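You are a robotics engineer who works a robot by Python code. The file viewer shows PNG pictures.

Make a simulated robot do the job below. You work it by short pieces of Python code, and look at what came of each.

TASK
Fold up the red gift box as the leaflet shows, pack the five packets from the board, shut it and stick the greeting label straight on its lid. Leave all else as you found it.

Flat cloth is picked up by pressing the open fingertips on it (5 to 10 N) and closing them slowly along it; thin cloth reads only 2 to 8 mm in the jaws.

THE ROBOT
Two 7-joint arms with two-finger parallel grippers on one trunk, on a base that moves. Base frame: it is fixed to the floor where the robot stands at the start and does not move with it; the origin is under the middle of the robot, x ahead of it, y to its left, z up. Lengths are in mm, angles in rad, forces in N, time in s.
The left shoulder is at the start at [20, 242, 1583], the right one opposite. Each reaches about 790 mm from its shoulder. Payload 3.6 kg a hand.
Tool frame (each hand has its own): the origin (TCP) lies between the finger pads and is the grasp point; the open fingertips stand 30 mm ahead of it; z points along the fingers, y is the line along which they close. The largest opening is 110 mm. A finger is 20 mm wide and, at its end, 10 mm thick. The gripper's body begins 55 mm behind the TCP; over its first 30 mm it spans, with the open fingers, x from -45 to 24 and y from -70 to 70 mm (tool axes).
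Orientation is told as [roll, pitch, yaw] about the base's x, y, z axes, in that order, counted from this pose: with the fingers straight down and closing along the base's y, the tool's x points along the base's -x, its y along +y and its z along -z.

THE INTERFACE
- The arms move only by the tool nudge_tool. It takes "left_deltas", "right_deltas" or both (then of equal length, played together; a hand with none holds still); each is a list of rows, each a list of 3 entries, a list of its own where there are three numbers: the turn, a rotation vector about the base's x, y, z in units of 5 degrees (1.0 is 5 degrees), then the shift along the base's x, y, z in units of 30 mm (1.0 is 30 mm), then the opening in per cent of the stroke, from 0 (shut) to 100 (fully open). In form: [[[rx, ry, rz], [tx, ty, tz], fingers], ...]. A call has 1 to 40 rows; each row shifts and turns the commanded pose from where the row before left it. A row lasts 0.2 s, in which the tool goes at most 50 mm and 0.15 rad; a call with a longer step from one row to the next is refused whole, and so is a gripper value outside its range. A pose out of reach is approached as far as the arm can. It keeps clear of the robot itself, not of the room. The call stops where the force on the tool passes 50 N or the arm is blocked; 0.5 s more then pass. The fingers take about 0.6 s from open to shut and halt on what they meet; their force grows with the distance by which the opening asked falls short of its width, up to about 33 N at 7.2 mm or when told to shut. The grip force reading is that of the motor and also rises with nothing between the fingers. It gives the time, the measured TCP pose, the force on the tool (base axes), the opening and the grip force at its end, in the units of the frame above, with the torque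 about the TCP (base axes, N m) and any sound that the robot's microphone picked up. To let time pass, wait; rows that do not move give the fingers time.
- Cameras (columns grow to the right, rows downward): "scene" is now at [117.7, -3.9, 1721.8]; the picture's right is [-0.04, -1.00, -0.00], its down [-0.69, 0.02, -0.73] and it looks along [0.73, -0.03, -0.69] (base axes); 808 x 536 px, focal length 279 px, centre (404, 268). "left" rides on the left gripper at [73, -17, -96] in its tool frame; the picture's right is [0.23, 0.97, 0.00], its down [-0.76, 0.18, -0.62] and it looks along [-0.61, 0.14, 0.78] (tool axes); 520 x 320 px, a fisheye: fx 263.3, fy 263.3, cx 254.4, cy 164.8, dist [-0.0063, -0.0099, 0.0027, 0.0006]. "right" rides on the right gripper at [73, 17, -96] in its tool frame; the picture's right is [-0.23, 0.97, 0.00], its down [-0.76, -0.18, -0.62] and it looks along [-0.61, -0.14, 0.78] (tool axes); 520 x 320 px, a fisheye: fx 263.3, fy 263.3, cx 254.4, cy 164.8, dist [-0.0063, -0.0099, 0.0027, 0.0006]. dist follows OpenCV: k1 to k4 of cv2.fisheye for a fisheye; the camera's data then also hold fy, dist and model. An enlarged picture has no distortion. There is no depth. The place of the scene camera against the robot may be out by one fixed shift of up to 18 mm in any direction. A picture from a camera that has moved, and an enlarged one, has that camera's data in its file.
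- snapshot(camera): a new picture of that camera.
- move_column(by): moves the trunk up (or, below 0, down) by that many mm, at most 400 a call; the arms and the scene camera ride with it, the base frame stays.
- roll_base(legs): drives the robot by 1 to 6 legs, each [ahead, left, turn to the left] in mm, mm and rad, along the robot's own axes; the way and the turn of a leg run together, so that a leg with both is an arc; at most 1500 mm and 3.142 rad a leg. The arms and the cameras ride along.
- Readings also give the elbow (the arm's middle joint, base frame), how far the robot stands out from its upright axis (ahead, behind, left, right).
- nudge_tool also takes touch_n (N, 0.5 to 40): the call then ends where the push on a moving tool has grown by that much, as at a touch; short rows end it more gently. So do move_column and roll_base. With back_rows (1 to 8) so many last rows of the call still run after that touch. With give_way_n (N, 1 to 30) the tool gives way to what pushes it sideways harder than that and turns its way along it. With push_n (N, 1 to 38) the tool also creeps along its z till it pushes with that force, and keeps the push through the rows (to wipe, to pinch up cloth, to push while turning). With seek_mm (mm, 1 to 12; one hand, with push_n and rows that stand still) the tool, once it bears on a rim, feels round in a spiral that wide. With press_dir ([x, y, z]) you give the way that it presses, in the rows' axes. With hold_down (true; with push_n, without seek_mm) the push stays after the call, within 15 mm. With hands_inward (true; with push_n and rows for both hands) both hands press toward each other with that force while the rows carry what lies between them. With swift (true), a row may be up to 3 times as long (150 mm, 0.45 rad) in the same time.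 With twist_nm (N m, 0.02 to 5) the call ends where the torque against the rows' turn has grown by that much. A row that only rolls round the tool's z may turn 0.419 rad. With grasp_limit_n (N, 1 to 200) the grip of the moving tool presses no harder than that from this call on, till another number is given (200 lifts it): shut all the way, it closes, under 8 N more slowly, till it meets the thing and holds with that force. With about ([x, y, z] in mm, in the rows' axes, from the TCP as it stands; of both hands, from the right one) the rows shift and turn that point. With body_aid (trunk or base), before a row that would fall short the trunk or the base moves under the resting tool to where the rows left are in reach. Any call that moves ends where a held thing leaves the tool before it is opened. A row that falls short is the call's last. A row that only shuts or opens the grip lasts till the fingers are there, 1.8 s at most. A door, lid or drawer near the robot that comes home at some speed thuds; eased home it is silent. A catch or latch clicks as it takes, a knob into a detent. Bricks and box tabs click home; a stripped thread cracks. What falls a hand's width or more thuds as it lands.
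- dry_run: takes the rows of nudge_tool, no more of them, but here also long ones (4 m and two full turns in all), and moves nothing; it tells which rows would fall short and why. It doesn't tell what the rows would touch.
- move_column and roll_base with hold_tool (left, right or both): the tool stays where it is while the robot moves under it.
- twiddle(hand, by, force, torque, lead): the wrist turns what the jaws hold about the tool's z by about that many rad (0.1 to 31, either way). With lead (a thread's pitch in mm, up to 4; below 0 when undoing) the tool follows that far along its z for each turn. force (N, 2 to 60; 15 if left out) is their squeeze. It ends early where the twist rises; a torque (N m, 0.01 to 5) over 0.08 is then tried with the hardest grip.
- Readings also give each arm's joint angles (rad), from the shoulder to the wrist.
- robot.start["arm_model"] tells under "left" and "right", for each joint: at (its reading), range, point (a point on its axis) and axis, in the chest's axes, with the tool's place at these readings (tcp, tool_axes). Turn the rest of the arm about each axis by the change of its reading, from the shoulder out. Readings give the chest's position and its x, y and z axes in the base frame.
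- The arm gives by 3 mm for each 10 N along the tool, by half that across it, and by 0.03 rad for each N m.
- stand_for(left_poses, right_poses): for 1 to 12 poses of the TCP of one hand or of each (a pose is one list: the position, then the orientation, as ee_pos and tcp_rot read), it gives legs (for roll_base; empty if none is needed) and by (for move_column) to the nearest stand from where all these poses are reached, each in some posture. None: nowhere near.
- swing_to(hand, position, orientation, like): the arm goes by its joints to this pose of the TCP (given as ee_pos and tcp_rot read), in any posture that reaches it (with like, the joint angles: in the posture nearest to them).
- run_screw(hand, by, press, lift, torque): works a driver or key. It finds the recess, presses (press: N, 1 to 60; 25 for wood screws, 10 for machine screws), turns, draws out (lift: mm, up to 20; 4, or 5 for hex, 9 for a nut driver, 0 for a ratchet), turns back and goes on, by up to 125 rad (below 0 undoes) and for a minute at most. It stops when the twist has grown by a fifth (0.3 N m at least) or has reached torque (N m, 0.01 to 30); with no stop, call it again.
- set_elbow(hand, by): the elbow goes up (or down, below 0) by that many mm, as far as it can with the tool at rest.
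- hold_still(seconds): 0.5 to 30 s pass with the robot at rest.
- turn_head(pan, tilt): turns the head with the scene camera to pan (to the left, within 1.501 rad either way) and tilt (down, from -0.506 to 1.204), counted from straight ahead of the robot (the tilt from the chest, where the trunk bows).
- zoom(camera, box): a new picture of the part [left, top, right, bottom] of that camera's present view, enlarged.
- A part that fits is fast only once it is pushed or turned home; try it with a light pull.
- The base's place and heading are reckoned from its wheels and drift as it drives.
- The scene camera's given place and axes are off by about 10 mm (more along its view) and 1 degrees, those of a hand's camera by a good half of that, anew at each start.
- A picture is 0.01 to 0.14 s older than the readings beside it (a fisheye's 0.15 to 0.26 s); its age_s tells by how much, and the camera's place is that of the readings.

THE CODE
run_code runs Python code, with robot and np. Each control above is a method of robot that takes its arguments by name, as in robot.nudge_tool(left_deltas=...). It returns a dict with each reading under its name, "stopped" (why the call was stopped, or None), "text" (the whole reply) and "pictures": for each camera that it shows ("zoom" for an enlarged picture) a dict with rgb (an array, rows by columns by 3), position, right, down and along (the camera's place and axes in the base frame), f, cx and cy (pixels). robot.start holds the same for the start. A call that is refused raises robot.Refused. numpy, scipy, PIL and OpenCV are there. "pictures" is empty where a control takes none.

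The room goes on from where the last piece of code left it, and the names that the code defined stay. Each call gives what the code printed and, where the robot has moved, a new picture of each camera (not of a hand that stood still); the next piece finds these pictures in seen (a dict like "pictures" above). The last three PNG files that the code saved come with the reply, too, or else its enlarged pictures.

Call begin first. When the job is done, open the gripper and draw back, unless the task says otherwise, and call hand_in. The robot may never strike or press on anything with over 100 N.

Request:
begin()

```text
The code runs in /workdir/runs/start0.
clock: 0.0
left_ee_pos: [348.1, 16.4, 1105.6]
left_tcp_rot: [0.0, 0.0, 0.0]
left_force: [-0.4, 0.6, 0.2]
left_moment: [-0.02, 0.0, -0.02]
left_opening: 109.9
left_grip_force: 0.0
left_joint angles: [0.316, -0.021, -0.775, 1.436, 0.902, -2.065, 1.473]
left_elbow: [138.8, 215.9, 1295.3]
right_ee_pos: [372.4, -293.3, 1095.8]
right_tcp_rot: [0.0, -0.001, -0.001]
right_force: [0.6, -0.4, 0.0]
right_moment: [0.02, 0.03, -0.01]
right_opening: 109.8
right_grip_force: 0.0
right_joint angles: [0.15, -0.113, 0.291, 1.583, 2.279, 2.089, 2.138]
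right_elbow: [92.0, -214.6, 1278.5]
trunk travel left (down, up): [-696.0, 67.0]
robot x, y, heading: [3.6, 2.1, -0.001]
stands out: [431.0, 279.0, 306.0, 364.0]
chest position: [1.4, 0.1, 1583.1]
chest axes: [[1.0, 0.0, -0.0015], [0.0, 1.0, 0.0001], [0.0015, -0.0001, 1.0]]
head pan, tilt: [-0.035, 0.756]
at 0 s; pictures: scene, right, left
```

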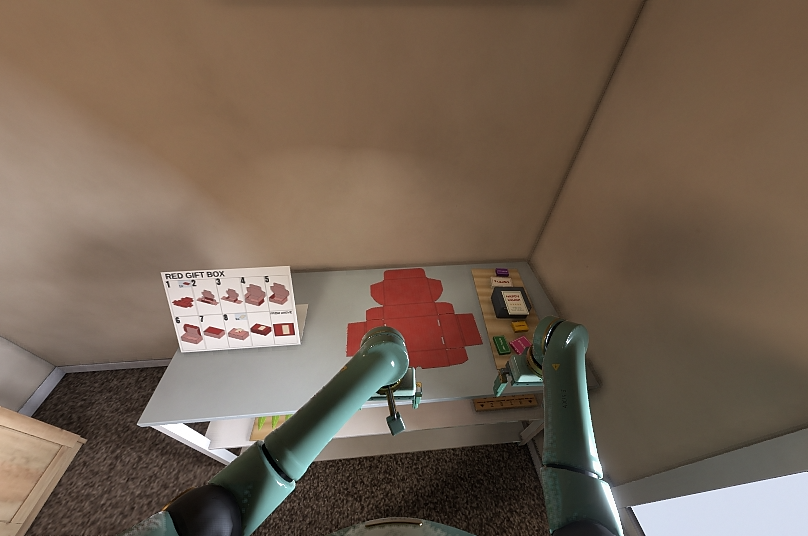

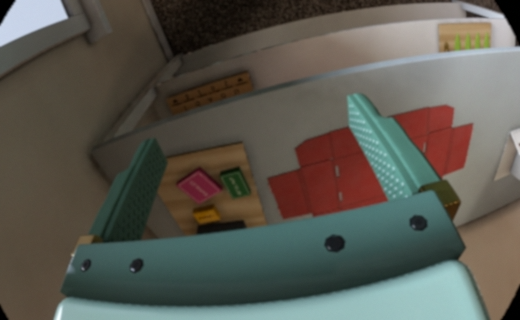

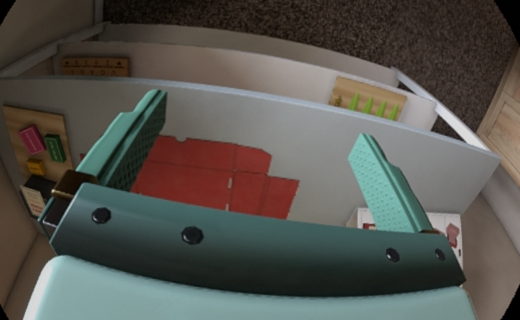

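```python
import pprint
print(robot.start.keys())
r=robot.zoom(camera="scene", box=[155,255,315,360])
print(r['pictures']['zoom']['rgb'].shape)
r=robot.zoom(camera="scene", box=[330,255,570,400])
```

```text
dict_keys(['stopped', 'text', 'clock', 'left_ee_pos', 'left_tcp_rot', 'left_force', 'left_moment', 'left_opening', 'left_grip_force', 'left_joint angles', 'left_elbow', 'right_ee_pos', 'right_tcp_rot', 'right_force', 'right_moment', 'right_opening', 'right_grip_force', 'right_joint angles', 'right_elbow', 'trunk travel left (down, up)', 'robot x, y, heading', 'stands out', 'chest position', 'chest axes', 'head pan, tilt', 'pictures', 'arm_model'])
(536, 808, 3)
at 0 s; pictures: 002_zoom.png, 003_zoom.png
```

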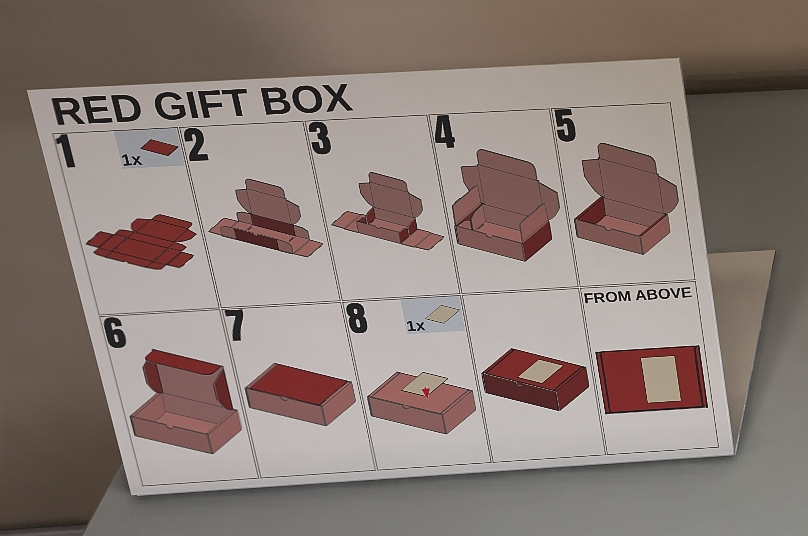

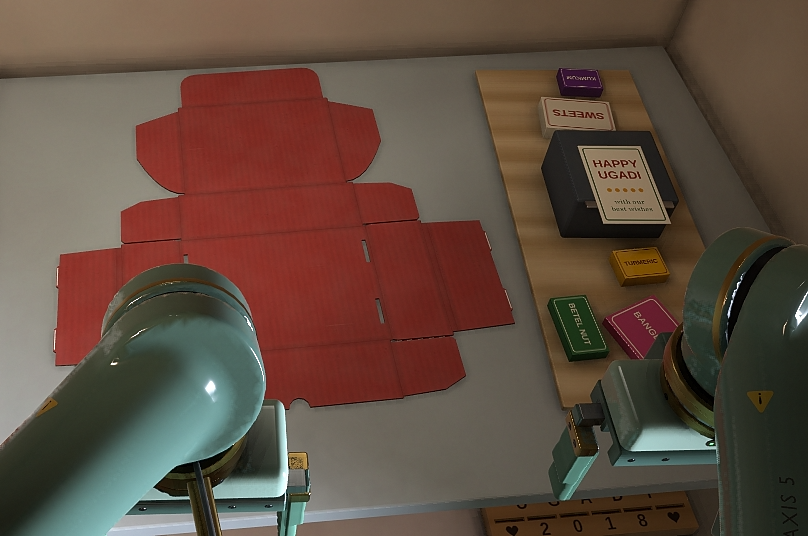

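```python
from PIL import Image
def z(box,cam="scene"):
    return robot.zoom(camera=cam, box=box)['pictures']['zoom']
a=z([165,275,235,320]); b=z([222,272,298,318]); c=z([170,310,240,355]); d=z([232,308,302,353])
for n,im in zip("abc",[a,b,c]): pass
Image.fromarray(np.vstack([a['rgb'],b['rgb']])).save('l1.png')
Image.fromarray(np.vstack([c['rgb'],d['rgb']])).save('l2.png')
print({k:v for k,v in a.items() if k!='rgb'})
pprint.pprint(robot.start['arm_model'])
```

```text
{'position': array([ 117.7,   -3.9, 1721.8]), 'right': array([-3.510e-02, -9.994e-01, -1.000e-04]), 'down': array([-0.6855,  0.0241, -0.7277]), 'along': array([ 0.7272, -0.0255, -0.6859]), 'f': 3220.7, 'cx': 2758.7, 'cy': -72.5, 'age_s': 0.061}
{'left': {'at': [0.31625,
                 -0.02094,
                 -0.77493,
                 1.43588,
                 0.90251,
                 -2.06507,
                 1.47253],
          'axis': [[0.0, -1.0, 0.0001],
                   [0.9503, 0.0, 0.3113],
                   [-0.3113, 0.021, 0.9501],
                   [-0.6696, -0.7143, -0.2036],
                   [-0.7101, 0.696, -0.1065],
                   [-0.8625, -0.0849, 0.4989],
                   [-0.0015, 0.0, 1.0]],
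          'point': [[19.5, 173.8, 0.2],
                    [19.5, 241.8, 0.2],
                    [48.7, 239.9, -88.7],
                    [136.3, 214.9, -289.3],
                    [208.1, 152.9, -307.9],
                    [347.2, 16.6, -287.0],
                    [347.3, 16.6, -342.0]],
          'range': [[-1.15192, 2.96706],
                    [-0.40143, 2.56563],
                    [-2.56563, 2.56563],
                    [0.03491, 2.51327],
                    [-2.86234, 2.86234],
                    [-2.86234, 2.86234],
                    [-3.00197, 3.00197]],
          'slides': [False, False, False, False, False, False, False],
          'tcp': [347.5, 16.6, -477.0],
          'tool_axes': [[-1.0, 0.0, -0.0015],
                        [0.0, 1.0, 0.0],
                        [0.0015, 0.0, -1.0]]},
 'right': {'at': [0.14957,
                  -0.11362,
                  0.29095,
                  1.58301,
                  2.27992,
                  2.08898,
                  2.1382],
           'axis': [[0.0, -1.0, 0.0001],
                    [-0.9888, 0.0, -0.1493],
                    [0.1483, 0.1132, -0.9824],
                    [-0.2674, -0.9518, -0.1501],
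                    [0.9502, -0.2863, 0.1228],
                    [0.7311, 0.4656, -0.4987],
                    [0.0018, 0.0004, -1.0]],
           'point': [[19.5, -173.6, 0.3],
                     [19.5, -241.6, 0.3],
                     [33.4, -231.0, -91.7],
                     [93.6, -214.6, -303.0],
                     [185.8, -237.8, -320.3],
                     [371.9, -293.8, -296.2],
                     [372.0, -293.8, -351.2]],
           'range': [[-1.15192, 2.96706],
                     [-0.40143, 2.56563],
                     [-2.56563, 2.56563],
                     [0.03491, 2.51327],
                     [-2.86234, 2.86234],
                     [-2.86234, 2.86234],
                     [-3.00197, 3.00197]],
           'slides': [False, False, False, False, False, False, False],
           'tcp': [372.3, -293.7, -486.2],
           'tool_axes': [[-1.0, 0.0, -0.0018],
                         [0.0, 1.0, 0.0004],
                         [0.0018, 0.0004, -1.0]]}}
at 0 s; pictures: l1.png, l2.png
```

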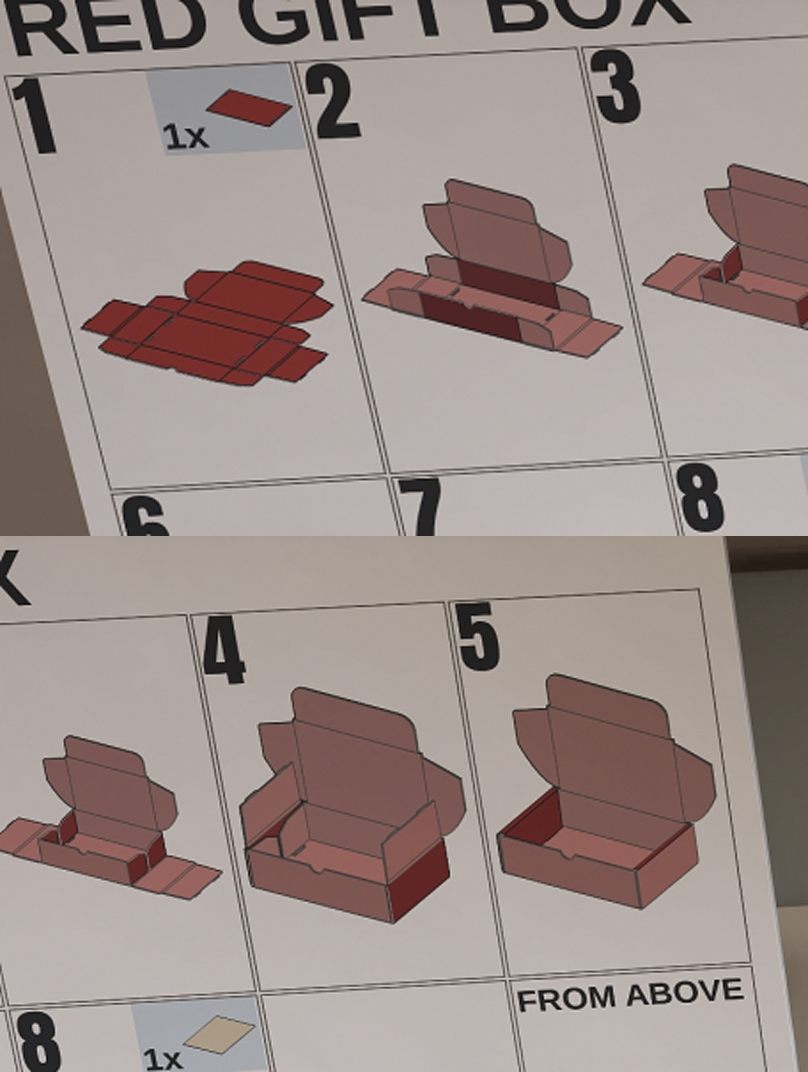

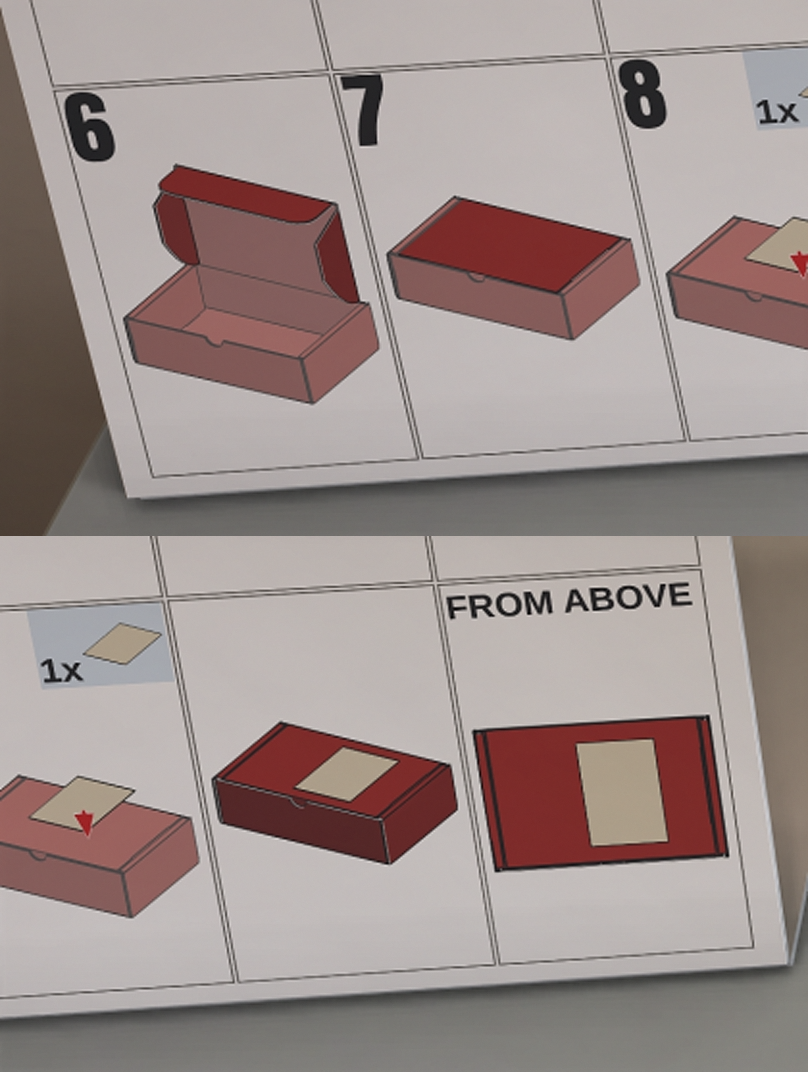

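```python
import time, cv2
from scipy.spatial.transform import Rotation as Rot
R0=np.diag([-1.,1,-1])
S=dict(robot.start)
def upd(r):
    for k,v in r.items():
        if k not in('pictures',): S[k]=v
    return r
def rpy2R(rpy): return Rot.from_euler('xyz',rpy).as_matrix()@R0
def R2rpy(R): return Rot.from_matrix(R@R0).as_euler('xyz')
def pos(h): return np.array(S[h+'_ee_pos'],float)
def ori(h): return rpy2R(S[h+'_tcp_rot'])
GR={'left':100.,'right':100.}
def brief(r=None):
    for h in('left','right'):
        print(h,S[h+'_ee_pos'],S[h+'_tcp_rot'],'F',S[h+'_force'],'M',S[h+'_moment'],'op',S[h+'_opening'],S[h+'_grip_force'])
    print('t',S['clock'],'stopped:',S.get('stopped'))
def rows_to(p0,Ra,p1,Rb,g,step=30,rstep=0.12,n=None):
    d=np.array(p1,float)-p0; rv=Rot.from_matrix(Rb@Ra.T).as_rotvec()
    if n is None: n=max(1,int(np.ceil(max(np.linalg.norm(d)/step,np.linalg.norm(rv)/rstep))))
    return [[list(map(float,rv/n/np.radians(5))),list(map(float,d/n/30)),float(g)] for i in range(n)]
def go(h,p=None,R=None,g=None,step=30,rstep=0.12,n=None,**kw):
    if g is not None: GR[h]=g
    p=pos(h) if p is None else np.array(p,float)
    R=ori(h) if R is None else R
    rows=rows_to(pos(h),ori(h),p,R,GR[h],step,rstep,n)
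    r=None
    for i in range(0,len(rows),40):
        r=upd(robot.nudge_tool(**{h+'_deltas':rows[i:i+40]},**kw))
        if r['stopped']: print('STOP',r['stopped']); break
    return r
r=go('left',[330,260,1130])
print(r['text'])
print(r['pictures'].keys())
r=go('right',[300,-330,1130])
brief()
a=z([330,255,570,400])
```

```text
clock: 2.4
left_ee_pos: [331.0, 260.6, 1129.7]
left_tcp_rot: [-0.002, 0.0, 0.0]
left_force: [0.1, 0.4, 0.2]
left_moment: [-0.01, -0.06, 0.01]
left_opening: 109.9
left_grip_force: 0.1
left_joint angles: [0.082, 0.515, -0.41, 1.857, 1.223, -2.098, 1.213]
left_elbow: [68.8, 384.4, 1309.0]
right_ee_pos: [372.7, -293.2, 1095.5]
right_tcp_rot: [0.0, -0.001, -0.001]
right_force: [-0.7, -0.3, -0.4]
right_moment: [-0.03, 0.0, 0.01]
right_opening: 109.8
right_grip_force: 0.1
right_joint angles: [0.15, -0.113, 0.291, 1.58, 2.281, 2.087, 2.14]
right_elbow: [92.0, -214.6, 1278.5]
left joints allow a turn about the tool's z of: [4.363, -2.269]
trunk travel left (down, up): [-696.0, 67.0]
robot x, y, heading: [3.6, 2.1, -0.001]
stands out: [432.0, 279.0, 460.0, 364.0]
chest position: [1.4, 0.3, 1583.1]
chest axes: [[1.0, 0.0, -0.0015], [0.0, 1.0, -0.0001], [0.0015, 0.0001, 1.0]]
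head pan, tilt: [-0.035, 0.756]
dict_keys([])
left [329.5, 260.2, 1130.2] [0.0, 0.0, 0.0] F [-0.9, -0.2, -0.3] M [0.0, -0.02, 0.01] op 109.9 0.0
right [300.2, -329.5, 1130.3] [0.0, -0.003, -0.001] F [-0.2, 0.4, 0.0] M [0.0, 0.03, 0.01] op 109.8 0.1
t 3.5 stopped: None
at 3 s; pictures: scene, right, left, 010_zoom.png
```

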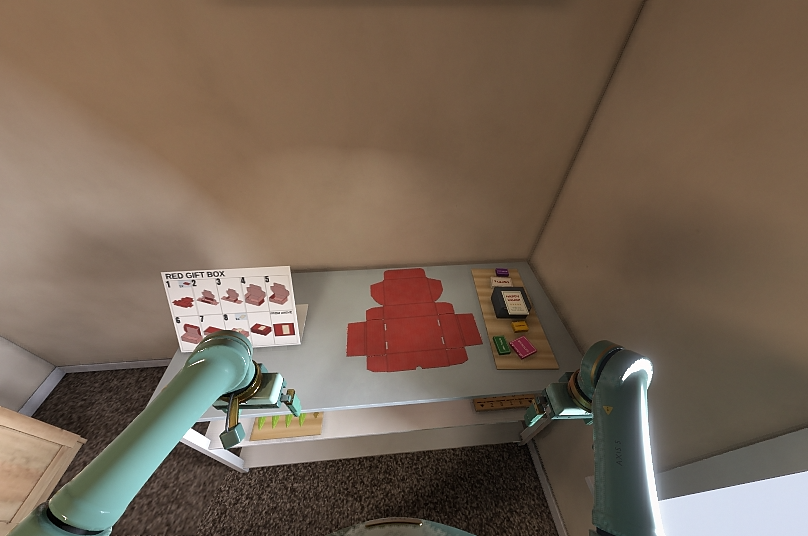

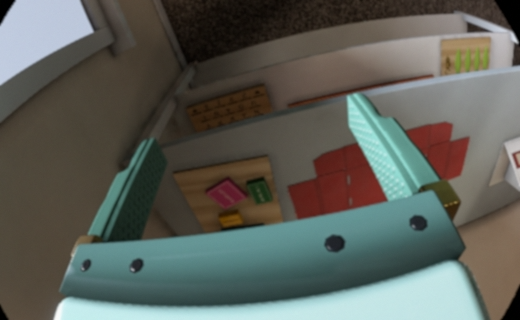

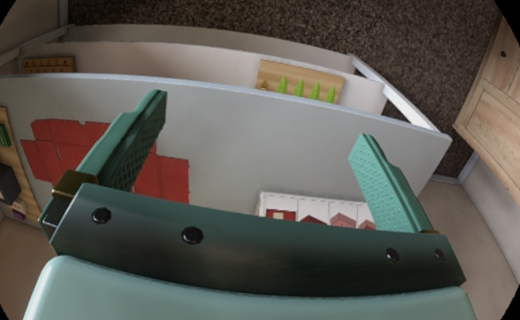

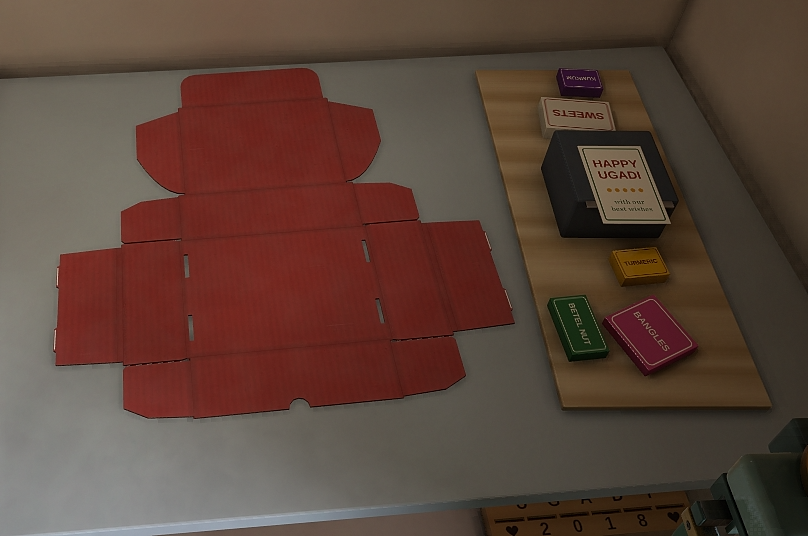

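```python
def ray(c,u,v):
    f=c['f']; fy=c.get('fy',f)
    x=(u-c['cx'])/f; y=(v-c['cy'])/fy
    if c.get('dist') is not None and 'fish' in str(c.get('model','')):
        pt=cv2.fisheye.undistortPoints(np.array([[[u,v]]],float),np.array([[f,0,c['cx']],[0,fy,c['cy']],[0,0,1.]]),np.array(c['dist'],float))
        x,y=pt[0,0]
    d=x*np.array(c['right'])+y*np.array(c['down'])+np.array(c['along'])
    return np.array(c['position'],float),d/np.linalg.norm(d)
def onz(c,u,v,zz):
    o,d=ray(c,u,v); return o+d*(zz-o[2])/d[2]
def proj(c,P):
    q=np.array(P,float)-np.array(c['position']); x,y,w=q@np.array(c['right']),q@np.array(c['down']),q@np.array(c['along'])
    f=c['f']; fy=c.get('fy',f)
    if c.get('dist') is not None and 'fish' in str(c.get('model','')):
        r=np.hypot(x,y); th=np.arctan2(r,w); k=c['dist']
        td=th*(1+k[0]*th**2+k[1]*th**4+k[2]*th**6+k[3]*th**8)
        return np.array([c['cx']+f*td*x/r,c['cy']+fy*td*y/r])
    return np.array([c['cx']+f*x/w,c['cy']+fy*y/w])
def tri(obs):
    A=np.zeros((3,3)); b=np.zeros(3); rs=[ray(*o) for o in obs]
    for o,d in rs:
        M=np.eye(3)-np.outer(d,d); A+=M; b+=M@o
    P=np.linalg.solve(A,b)
    return P,[round(float(np.linalg.norm(np.cross(P-o,d))),1) for o,d in rs]
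print({k:v for k,v in seen['left'].items() if k!='rgb'})
sc=seen['scene']; L=seen['left']; Rr=seen['right']
print(tri([(a,562,408),(Rr,270,156)]))
print(tri([(a,772,406),(Rr,174,172)]))
print(tri([(sc,138,425),(L,450,138)]))
print(tri([(a,57,365),(L,189,160),(Rr,468,138)]))
```

```text
{'position': array([ 258.3,  241.2, 1228. ]), 'right': array([-2.252e-01,  9.743e-01, -8.000e-04]), 'down': array([0.7611, 0.1765, 0.6241]), 'along': array([ 0.6083,  0.1399, -0.7813]), 'f': 263.3, 'cx': 254.4, 'cy': 164.8, 'fy': 263.3, 'dist': array([-0.0063, -0.0099,  0.0027,  0.0006]), 'model': 'fisheye', 'age_s': 0.195}
(array([ 601.35048385, -365.21739932,  729.63870208]), [5.1, 5.1])
(array([ 623.3842155 , -634.42911346,  682.85304773]), [2.1, 2.1])
(array([453.12657459, 866.1943279 , 705.8235257 ]), [11.5, 11.5])
(array([639.54676798, 183.5666063 , 768.00573768]), [15.5, 7.2, 12.1])
at 3 s; pictures: none, as the robot has not moved
```

```python
for n,(u,v) in dict(tabL=(138,425),tabFR=(590,390),tabBR=(527,259),tabBL=(300,272),mid=(400,404)).items(): print(n,onz(sc,u,v,720).round())
for n,(u,v) in dict(baseFL=(190,357),baseFR=(392,340),baseBL=(184,239),baseBR=(364,225),frontL=(195,417),frontR=(403,397),lidhL=(183,195),lidhR=(353,182),lidtL=(181,108),lidtR=(326,98),top=(250,70),sideLF=(57,365),sideLB=(60,255),sideRF=(513,323),sideRB=(480,221),boardFL=(562,408),boardFR=(772,406),boardBL=(476,71),edge=(400,510)).items(): print(n,onz(a,u,v,720).round())
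```

```text
tabL [460. 857. 720.]
tabFR [ 521. -683.  720.]
tabBR [1228. -710.  720.]
tabBL [1169.  496.  720.]
mid [496.  -3. 720.]
baseFL [688.  46. 720.]
baseFR [ 702. -194.  720.]
baseBL [858.  55. 720.]
baseBR [ 872. -182.  720.]
frontL [614.  39. 720.]
frontR [ 630. -196.  720.]
lidhL [931.  58. 720.]
lidhR [ 946. -176.  720.]
lidtL [1096.   63.  720.]
lidtR [1110. -154.  720.]
top [1175.  -42.  720.]
sideLF [683. 200. 720.]
sideLB [838. 214. 720.]
sideRF [ 720. -344.  720.]
sideRB [ 873. -336.  720.]
boardFL [ 611. -373.  720.]
boardFR [ 605. -609.  720.]
boardBL [1160. -392.  720.]
edge [ 506. -174.  720.]
at 3 s; pictures: none, as the robot has not moved
```

```python
r=upd(robot.turn_head(pan=0,tilt=1.2))
r=upd(robot.move_column(by=-150)); print(r['text'])
```

```text
clock: 7.1
left_ee_pos: [329.1, 260.7, 981.0]
left_tcp_rot: [0.0, 0.0, 0.0]
left_force: [1.1, -0.5, -0.3]
left_moment: [0.02, 0.01, 0.03]
left_opening: 109.9
left_grip_force: 0.2
left_joint angles: [0.244, 0.737, -0.714, 1.876, 1.295, -1.871, 1.325]
left_elbow: [102.1, 439.2, 1201.5]
right_ee_pos: [301.4, -330.2, 980.4]
right_tcp_rot: [0.0, -0.001, -0.001]
right_force: [-0.7, -0.1, 0.8]
right_moment: [-0.01, -0.02, -0.03]
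right_opening: 109.8
right_grip_force: 0.1
right_joint angles: [-0.065, -0.017, 0.305, 1.929, 2.281, 2.342, 1.969]
right_elbow: [24.8, -242.8, 1118.7]
trunk travel left (down, up): [-546.0, 217.0]
robot x, y, heading: [3.6, 2.1, -0.001]
stands out: [382.0, 279.0, 516.0, 400.0]
chest position: [5.2, 0.6, 1434.0]
chest axes: [[0.9999, 0.0, -0.0155], [0.0, 1.0, -0.0001], [0.0155, 0.0001, 0.9999]]
head pan, tilt: [0.0, 1.199]
at 7 s; pictures: scene, right, left
```

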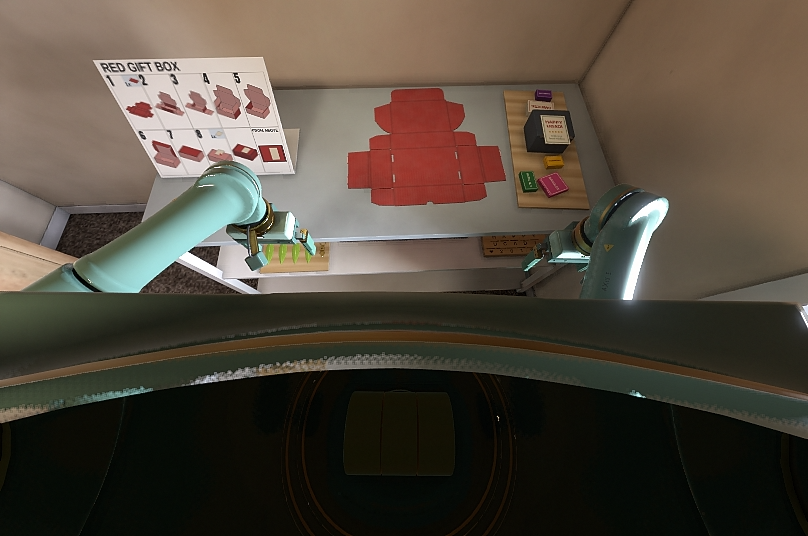

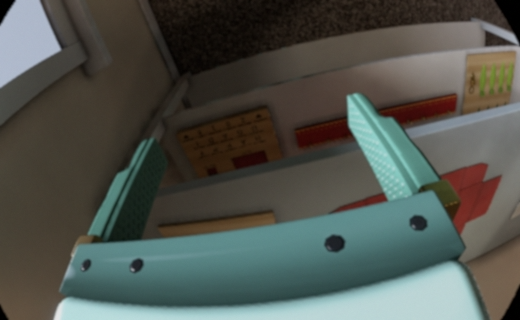

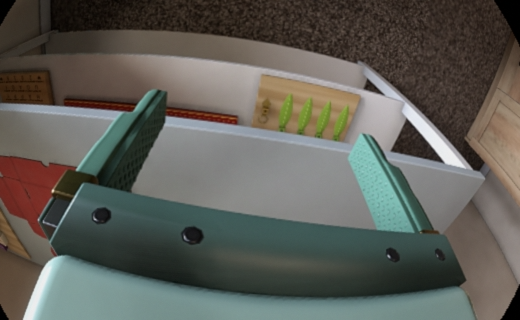

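```python
r=upd(robot.turn_head(pan=0,tilt=0.95))
r=go('left',[360,200,1000],rpy2R([0,0.7,0])); print(r['text'])
```

```text
clock: 10.1
left_ee_pos: [359.6, 199.5, 998.2]
left_tcp_rot: [-0.001, 0.701, 0.0]
left_force: [-0.3, 0.0, 0.2]
left_moment: [-0.01, 0.03, 0.0]
left_opening: 109.9
left_grip_force: 0.1
left_joint angles: [0.777, 0.391, -1.066, 1.098, 2.238, -2.496, 1.607]
left_elbow: [241.0, 337.0, 1224.7]
right_ee_pos: [299.4, -330.0, 980.9]
right_tcp_rot: [0.0, -0.001, -0.001]
right_force: [0.4, -1.0, 0.5]
right_moment: [-0.03, -0.02, 0.01]
right_opening: 109.8
right_grip_force: 0.0
right_joint angles: [-0.066, -0.016, 0.305, 1.93, 2.281, 2.344, 1.969]
right_elbow: [24.8, -242.8, 1118.7]
left joints allow a turn about the tool's z of: [4.712, -2.094]
trunk travel left (down, up): [-546.0, 217.0]
robot x, y, heading: [3.6, 2.1, -0.001]
stands out: [530.0, 278.0, 415.0, 400.0]
chest position: [5.1, 0.9, 1433.9]
chest axes: [[0.9999, 0.0, -0.0155], [0.0, 1.0, -0.0003], [0.0155, 0.0003, 0.9999]]
head pan, tilt: [0.0, 0.948]
at 10 s; pictures: scene, left
```

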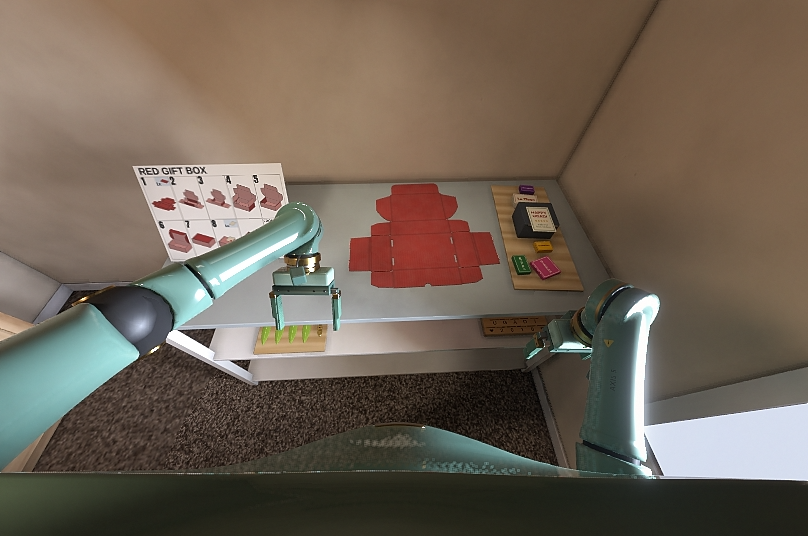

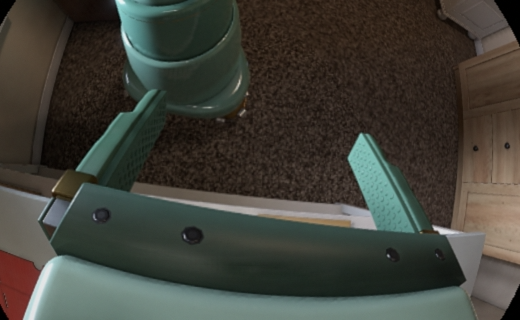

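```python
L=seen['left']
for zz in(50,150,250): print(onz(L,195,117,zz).round(),onz(L,195,88,zz+200).round())
zl=z([100,0,300,130],'left')
for P in ([700,0,780],[850,0,780],[950,0,780],[1100,0,780]):
    try:
        r=robot.stand_for(left_poses=[[P[0],100,P[2],0,0,0]],right_poses=[[P[0],-200,P[2],0,0,0]])
        print(P,r['text'])
    except Exception as e: print(e)
```

```text
[173.  59.  50.] [110.  60. 250.]
[191.  70. 150.] [139.  74. 350.]
[209.  82. 250.] [169.  88. 450.]
[700, 0, 780] legs: [[75.0, 0.0, 0.0]]
by: -500.0
[850, 0, 780] legs: [[150.0, -75.0, 0.0]]
by: -500.0
[950, 0, 780] legs: None
by: None
[1100, 0, 780] legs: None
by: None
at 10 s; pictures: scene, 018_zoom.png
```

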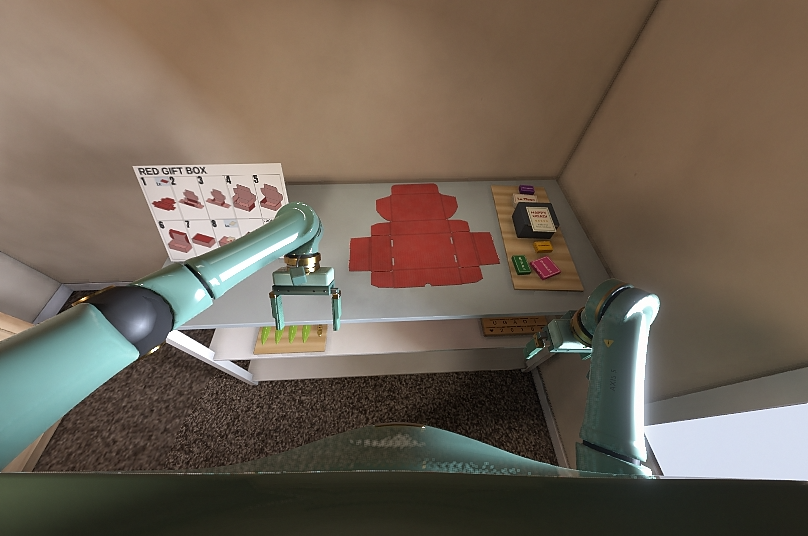

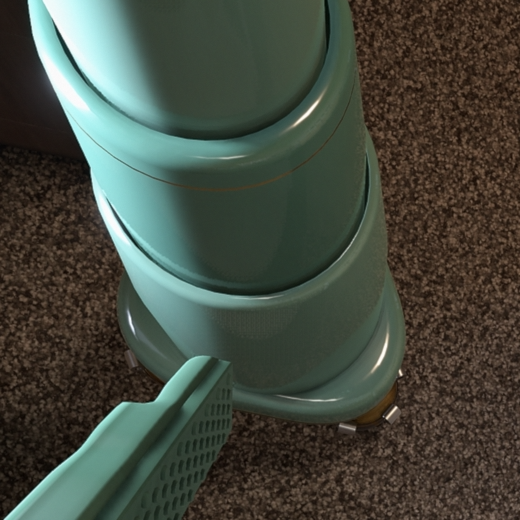

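```python
r=go('left',[330,220,1150],rpy2R([0,0,0]))
r=go('right',[330,-260,1150],rpy2R([0,0,0]))
r=upd(robot.move_column(by=-150)); print(r['chest position'],r['chest axes'],r['stands out'],r['trunk travel left (down, up)']); brief()
r=upd(robot.move_column(by=-100,hold_tool='both')); print(r['chest position'],r['chest axes'],r['stands out'],r['trunk travel left (down, up)']); brief()
```

```text
[27.0, -0.9, 1282.9] [[0.9972, 0.0, -0.0746], [0.0, 1.0, 0.0], [0.0746, 0.0, 0.9972]] [385.0, 279.0, 554.0, 525.0] [-396.0, 367.0]
left [331.1, 220.6, 1001.6] [0.002, 0.0, -0.001] F [-0.3, -0.2, -0.3] M [-0.04, 0.03, 0.0] op 109.9 0.1
right [329.3, -260.8, 1001.3] [-0.001, -0.001, 0.001] F [-0.3, -0.4, 0.3] M [-0.02, -0.02, -0.01] op 109.8 0.2
t 15.9 stopped: None
[29.1, 0.8, 1273.7] [[0.9967, 0.0, -0.0808], [0.0, 1.0, 0.0], [0.0808, 0.0, 0.9967]] [386.0, 278.0, 555.0, 530.0] [-388.0, 375.0]
left [331.9, 220.4, 1001.8] [0.002, 0.0, -0.001] F [0.3, 0.3, -0.5] M [0.03, -0.02, 0.0] op 109.9 0.1
right [330.8, -260.9, 999.1] [-0.001, -0.001, 0.001] F [0.2, -0.1, 0.6] M [0.02, -0.01, 0.04] op 109.8 0.1
t 16.8 stopped: None
at 17 s; pictures: scene, right, left
```

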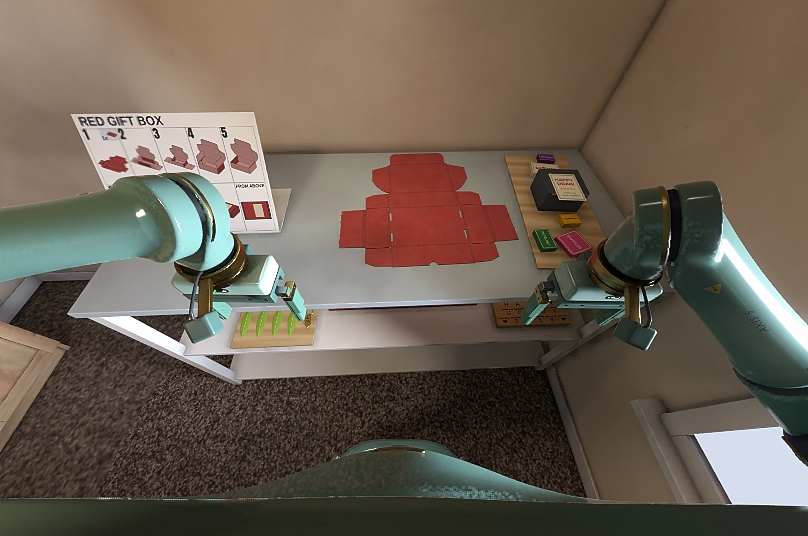

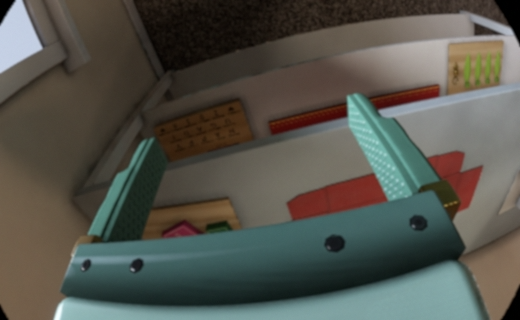

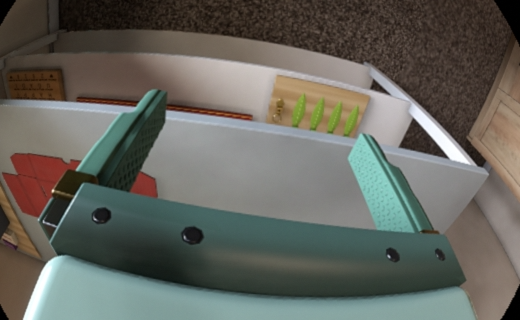

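```python
r=upd(robot.roll_base(legs=[[190,-60,0.04]])); print(r['text'])
```

```text
clock: 19.5
left_ee_pos: [513.6, 177.1, 1000.1]
left_tcp_rot: [0.001, 0.001, 0.036]
left_force: [0.6, -0.1, 0.7]
left_moment: [-0.01, 0.03, 0.02]
left_opening: 109.9
left_grip_force: 0.0
left_joint angles: [1.232, 1.004, -1.415, 2.318, 1.89, -1.916, 1.913]
left_elbow: [397.4, 444.5, 1202.4]
right_ee_pos: [532.0, -303.2, 999.6]
right_tcp_rot: [-0.002, 0.0, 0.04]
right_force: [-0.6, -0.5, 0.3]
right_moment: [0.0, -0.03, -0.02]
right_opening: 109.8
right_grip_force: 0.1
right_joint angles: [0.433, 0.789, -0.442, 2.32, 2.864, 2.857, 2.772]
right_elbow: [361.2, -503.8, 1066.2]
trunk travel left (down, up): [-388.0, 375.0]
robot x, y, heading: [189.5, -52.4, 0.042]
stands out: [386.0, 328.0, 555.0, 529.0]
chest position: [221.0, -53.6, 1274.3]
chest axes: [[0.996, 0.0393, -0.0801], [-0.0394, 0.9992, -0.0003], [0.08, 0.0035, 0.9968]]
head pan, tilt: [0.0, 0.948]
at 19 s; pictures: scene, right, left
```

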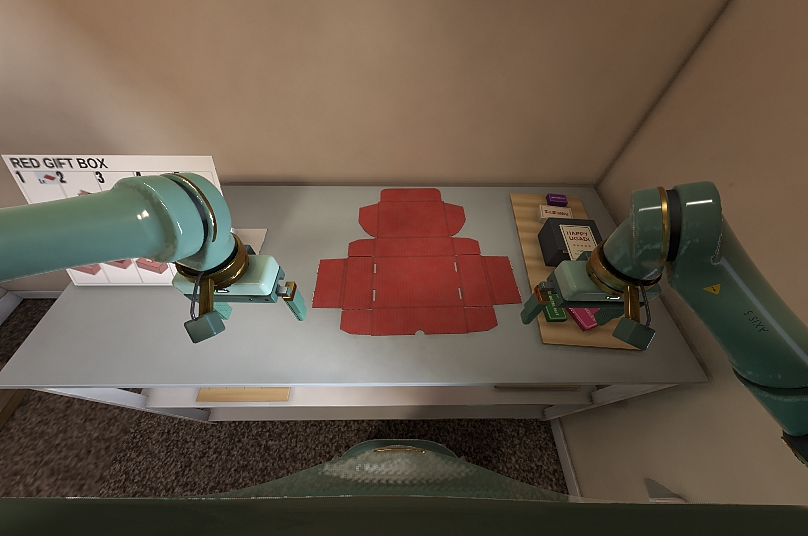

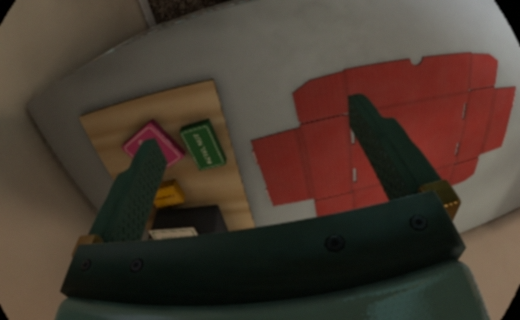

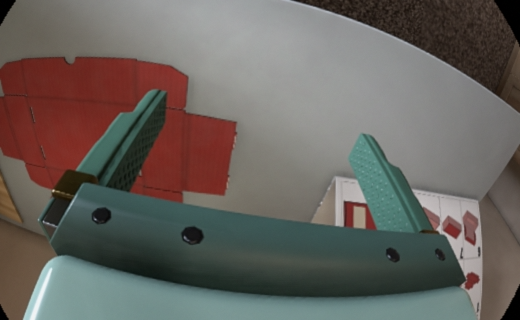

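```python
a1=z([305,225,425,345]); a2=z([410,225,530,345]); a3=z([345,180,480,265])
```

```text
at 19 s; pictures: 031_zoom.png, 032_zoom.png, 033_zoom.png
```

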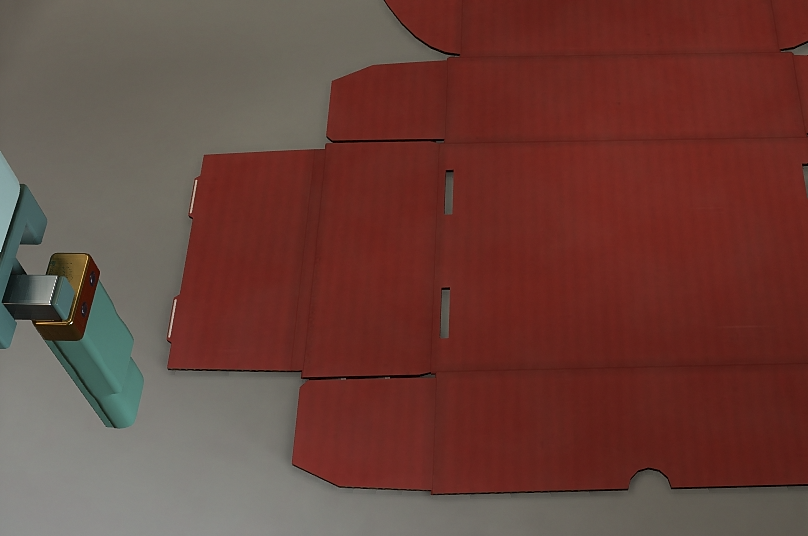

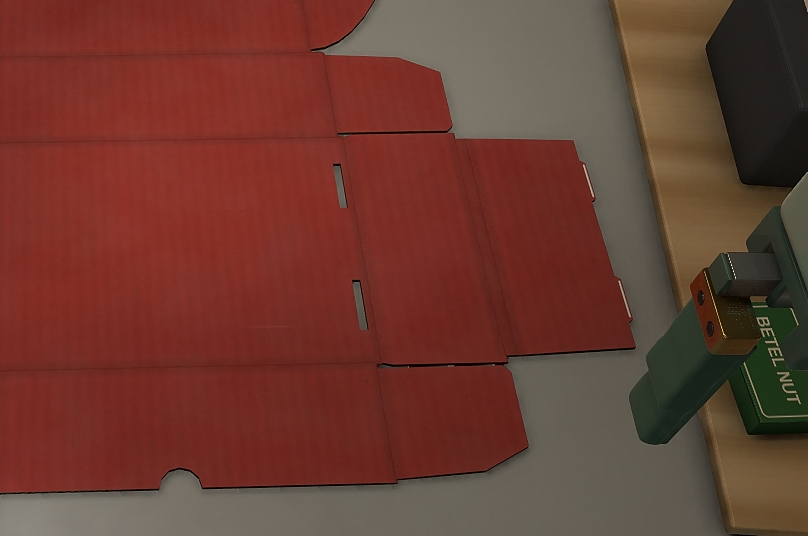

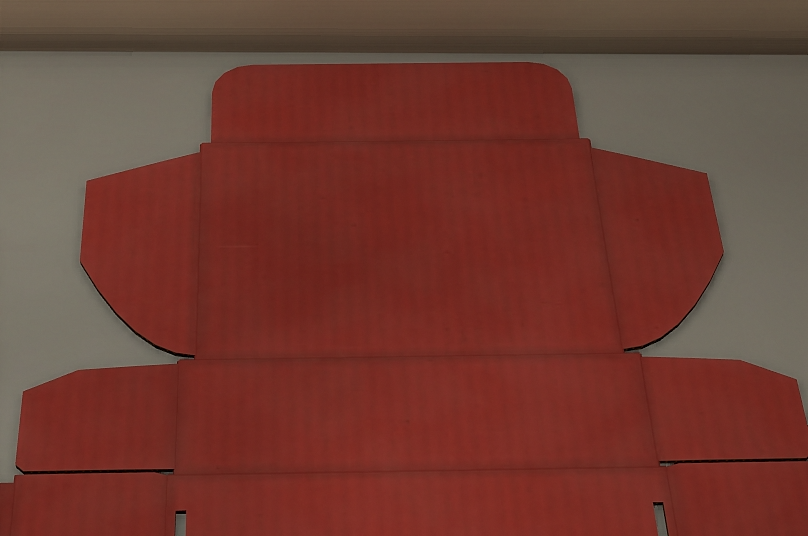

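```python
sc=seen['scene']
for u,v in[(0,388),(200,386),(400,385),(600,383),(708,382)]: print(onz(sc,u,v,720).round())
r=go('left',[580,170,830],rpy2R([0,0,0.04]),g=0)
brief()
r=go('left',[580,170,730],step=5,touch_n=3)
print(r['text'])
```

```text
[443. 871. 720.]
[465. 420. 720.]
[485. -35. 720.]
[ 508. -493.  720.]
[ 520. -741.  720.]
left [582.0, 169.5, 829.6] [0.001, 0.001, 0.037] F [-0.1, 0.9, 0.9] M [-0.01, 0.0, 0.0] op 0.1 25.3
right [532.3, -303.5, 999.3] [-0.002, 0.0, 0.04] F [0.3, -0.2, 0.2] M [0.0, -0.04, 0.02] op 109.8 0.0
t 21.4 stopped: None
STOP stopped in row 6 (left hand): the force on the tool changed by as much as was asked; the commanded pose now lies on the row's line, as far along as the tool got
clock: 23.1
left_ee_pos: [580.1, 170.2, 809.4]
left_tcp_rot: [0.003, 0.001, 0.037]
left_force: [-0.4, 0.4, 1.3]
left_moment: [0.0, -0.02, 0.01]
left_opening: 0.1
left_grip_force: 25.3
left_joint angles: [0.887, 0.724, -1.431, 1.684, 1.395, -1.517, 1.456]
left_elbow: [408.0, 378.9, 1102.4]
right_ee_pos: [532.1, -303.6, 999.3]
right_tcp_rot: [-0.002, 0.0, 0.04]
right_force: [0.1, 1.1, 0.7]
right_moment: [-0.03, -0.01, -0.01]
right_opening: 109.8
right_grip_force: 0.1
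right_joint angles: [0.433, 0.789, -0.442, 2.32, 2.864, 2.857, 2.772]
right_elbow: [361.2, -503.8, 1066.2]
left joints allow a turn about the tool's z of: [4.363, -1.571]
trunk travel left (down, up): [-388.0, 375.0]
robot x, y, heading: [189.4, -52.3, 0.042]
stands out: [452.0, 328.0, 496.0, 530.0]
chest position: [220.0, -54.0, 1275.1]
chest axes: [[0.996, 0.0392, -0.0805], [-0.0393, 0.9992, 0.0001], [0.0804, 0.003, 0.9968]]
head pan, tilt: [0.0, 0.948]
stopped in row 6 (left hand): the force on the tool changed by as much as was asked; the commanded pose now lies on the row's line, as far along as the tool got
at 23 s; pictures: scene, left
```

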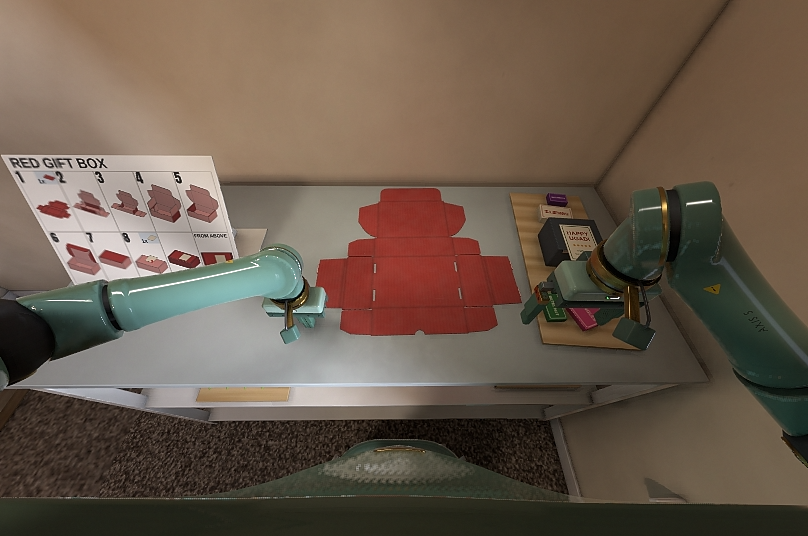

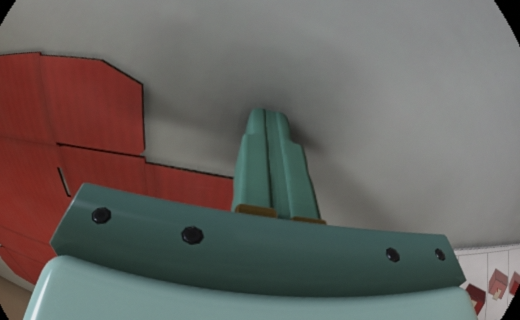

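```python
r=go('left',[580,170,790],step=2,touch_n=7)
brief()
r=upd(robot.hold_still(seconds=0.5)); brief()
```

```text
STOP stopped in row 3 (left hand): the force on the tool changed by as much as was asked; the commanded pose now lies on the row's line, as far along as the tool got
left [580.2, 170.1, 809.4] [0.001, 0.001, 0.037] F [-0.3, 0.2, 2.2] M [0.03, -0.01, -0.02] op 0.1 25.7
right [532.1, -303.6, 999.3] [-0.002, 0.0, 0.04] F [0.0, 0.1, -0.5] M [0.01, -0.03, 0.0] op 109.8 0.1
t 24.2 stopped: stopped in row 3 (left hand): the force on the tool changed by as much as was asked; the commanded pose now lies on the row's line, as far along as the tool got
left [580.2, 170.1, 809.4] [0.001, 0.001, 0.037] F [-1.1, -0.4, 1.2] M [-0.01, 0.05, 0.0] op 0.1 25.3
right [532.3, -303.6, 999.3] [-0.002, 0.0, 0.04] F [0.4, 0.4, 0.5] M [-0.04, -0.04, -0.02] op 109.8 0.1
t 24.8 stopped: None
at 25 s; pictures: scene
```

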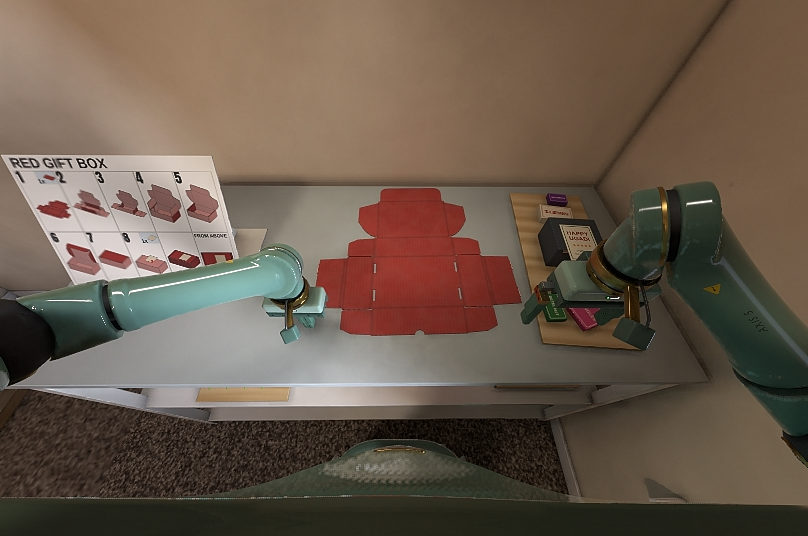

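```python
TZ=779.5
L=seen['left'] if 'left' in seen else None
r=go('left',[580,170,850])
zz=TZ+2
pts1=dict(baseFL=(435,373),baseBL=(440,141),earFL_outer_back=(302,381),earFL_outer_front=(293,464),earFL_tip=(340,486),frontL=(432,493),notch=(650,488),sideLF_out=(168,369),sideLB_out=(204,155),sideLF_mid=(302,376),sideLB_mid=(326,145),slotLF_f=(445,338),slotLF_b=(446,288),slotLB_f=(449,214),slotLB_b=(450,170),earBL_o1=(327,138),earBL_o2=(332,81),lidhL=(448,58))
for n,(u,v) in pts1.items(): print(n,onz(a1,u,v,zz).round(1))
pts2=dict(baseFR=(380,363),baseBR=(343,136),frontR=(397,483),earFR_ob=(510,367),earFR_of=(528,447),sideRF_out=(635,348),sideRB_out=(574,141),sideRF_mid=(507,361),sideRB_mid=(454,135),slotRF_f=(364,330),slotRF_b=(356,281),slotRB_f=(343,208),slotRB_b=(337,164),lidhR=(324,54),earBR_o1=(452,128),earBR_o2=(441,72))
for n,(u,v) in pts2.items(): print(n,onz(a2,u,v,zz).round(1))
pts3=dict(lidhL=(196,358),lidhR=(624,352),lidtL=(201,143),lidtR=(590,139),tuckL=(213,85),tuckR=(572,85),tucktop=(390,63),dustL1=(87,181),dustL2=(81,263),dustR1=(707,174),dustR2=(723,253),tableback=(400,53))
for n,(u,v) in pts3.items(): print(n,onz(a3,u,v,zz).round(1))
for u,v in[(0,388),(200,386),(400,385),(600,383),(708,382)]: print(onz(sc,u,v,TZ).round())
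print({k:v for k,v in a1.items() if k!='rgb'})
```

```text
baseFL [645.   40.6 781.5]
baseBL [805.5  54.7 781.5]
earFL_outer_back [637.3 112.5 781.5]
earFL_outer_front [589.3 109.1 781.5]
earFL_tip [578.2  82.7 781.5]
frontL [576.3  34.8 781.5]
notch [583.5 -77.2 781.5]
sideLF_out [641.6 187.1 781.5]
sideLB_out [788.8 199.1 781.5]
sideLF_mid [640.3 113.  781.5]
sideLB_mid [799.6 125.1 781.5]
slotLF_f [666.9  37.4 781.5]
slotLF_b [699.3  40.1 781.5]
slotLB_f [750.7  43.6 781.5]
slotLB_b [783.4  46.2 781.5]
earBL_o1 [805.1 125.3 781.5]
earBL_o2 [851.7 129.4 781.5]
lidhL [874.4  56.7 781.5]
baseFR [ 660.2 -186.1  781.5]
baseBR [ 818.7 -176.9  781.5]
frontR [ 590.7 -188.8  781.5]
earFR_ob [ 660.5 -257.2  781.5]
earFR_of [ 613.5 -259.7  781.5]
sideRF_out [ 675.2 -328.1  781.5]
sideRB_out [ 820.5 -320.2  781.5]
sideRF_mid [ 664.2 -256.1  781.5]
sideRB_mid [ 822.3 -246.2  781.5]
slotRF_f [ 680.6 -179.   781.5]
slotRF_b [ 712.7 -176.9  781.5]
slotRB_f [ 763.7 -173.   781.5]
slotRB_b [ 796.6 -171.6  781.5]
lidhR [ 887.  -169.2  781.5]
earBR_o1 [ 827.9 -245.6  781.5]
earBR_o2 [ 874.3 -244.1  781.5]
lidhL [876.5  48.4 781.5]
lidhR [ 888.8 -161.   781.5]
lidtL [1032.3   60.4  781.5]
lidtR [1044.  -151.   781.5]
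tuckL [1080.7   58.2  781.5]
tuckR [1088.7 -142.9  781.5]
tucktop [1103.8  -40.5  781.5]
dustL1 [999.9 118.3 781.5]
dustL2 [938.9 113.3 781.5]
dustR1 [1018.5 -212.4  781.5]
dustR2 [ 959.2 -215.6  781.5]
tableback [1112.8  -45.9  781.5]
[433. 789. 780.]
[453. 378. 780.]
[472. -36. 780.]
[ 492. -453.  780.]
[ 503. -680.  780.]
{'position': array([ 331. ,  -50. , 1392.7]), 'right': array([ 3.960e-02, -9.992e-01,  3.000e-04]), 'down': array([-0.8114, -0.0324, -0.5836]), 'along': array([ 0.5831,  0.0229, -0.8121]), 'f': 1246.3, 'cx': 578.2, 'cy': 192.1, 'age_s': 0.07}
at 26 s; pictures: scene, left
```

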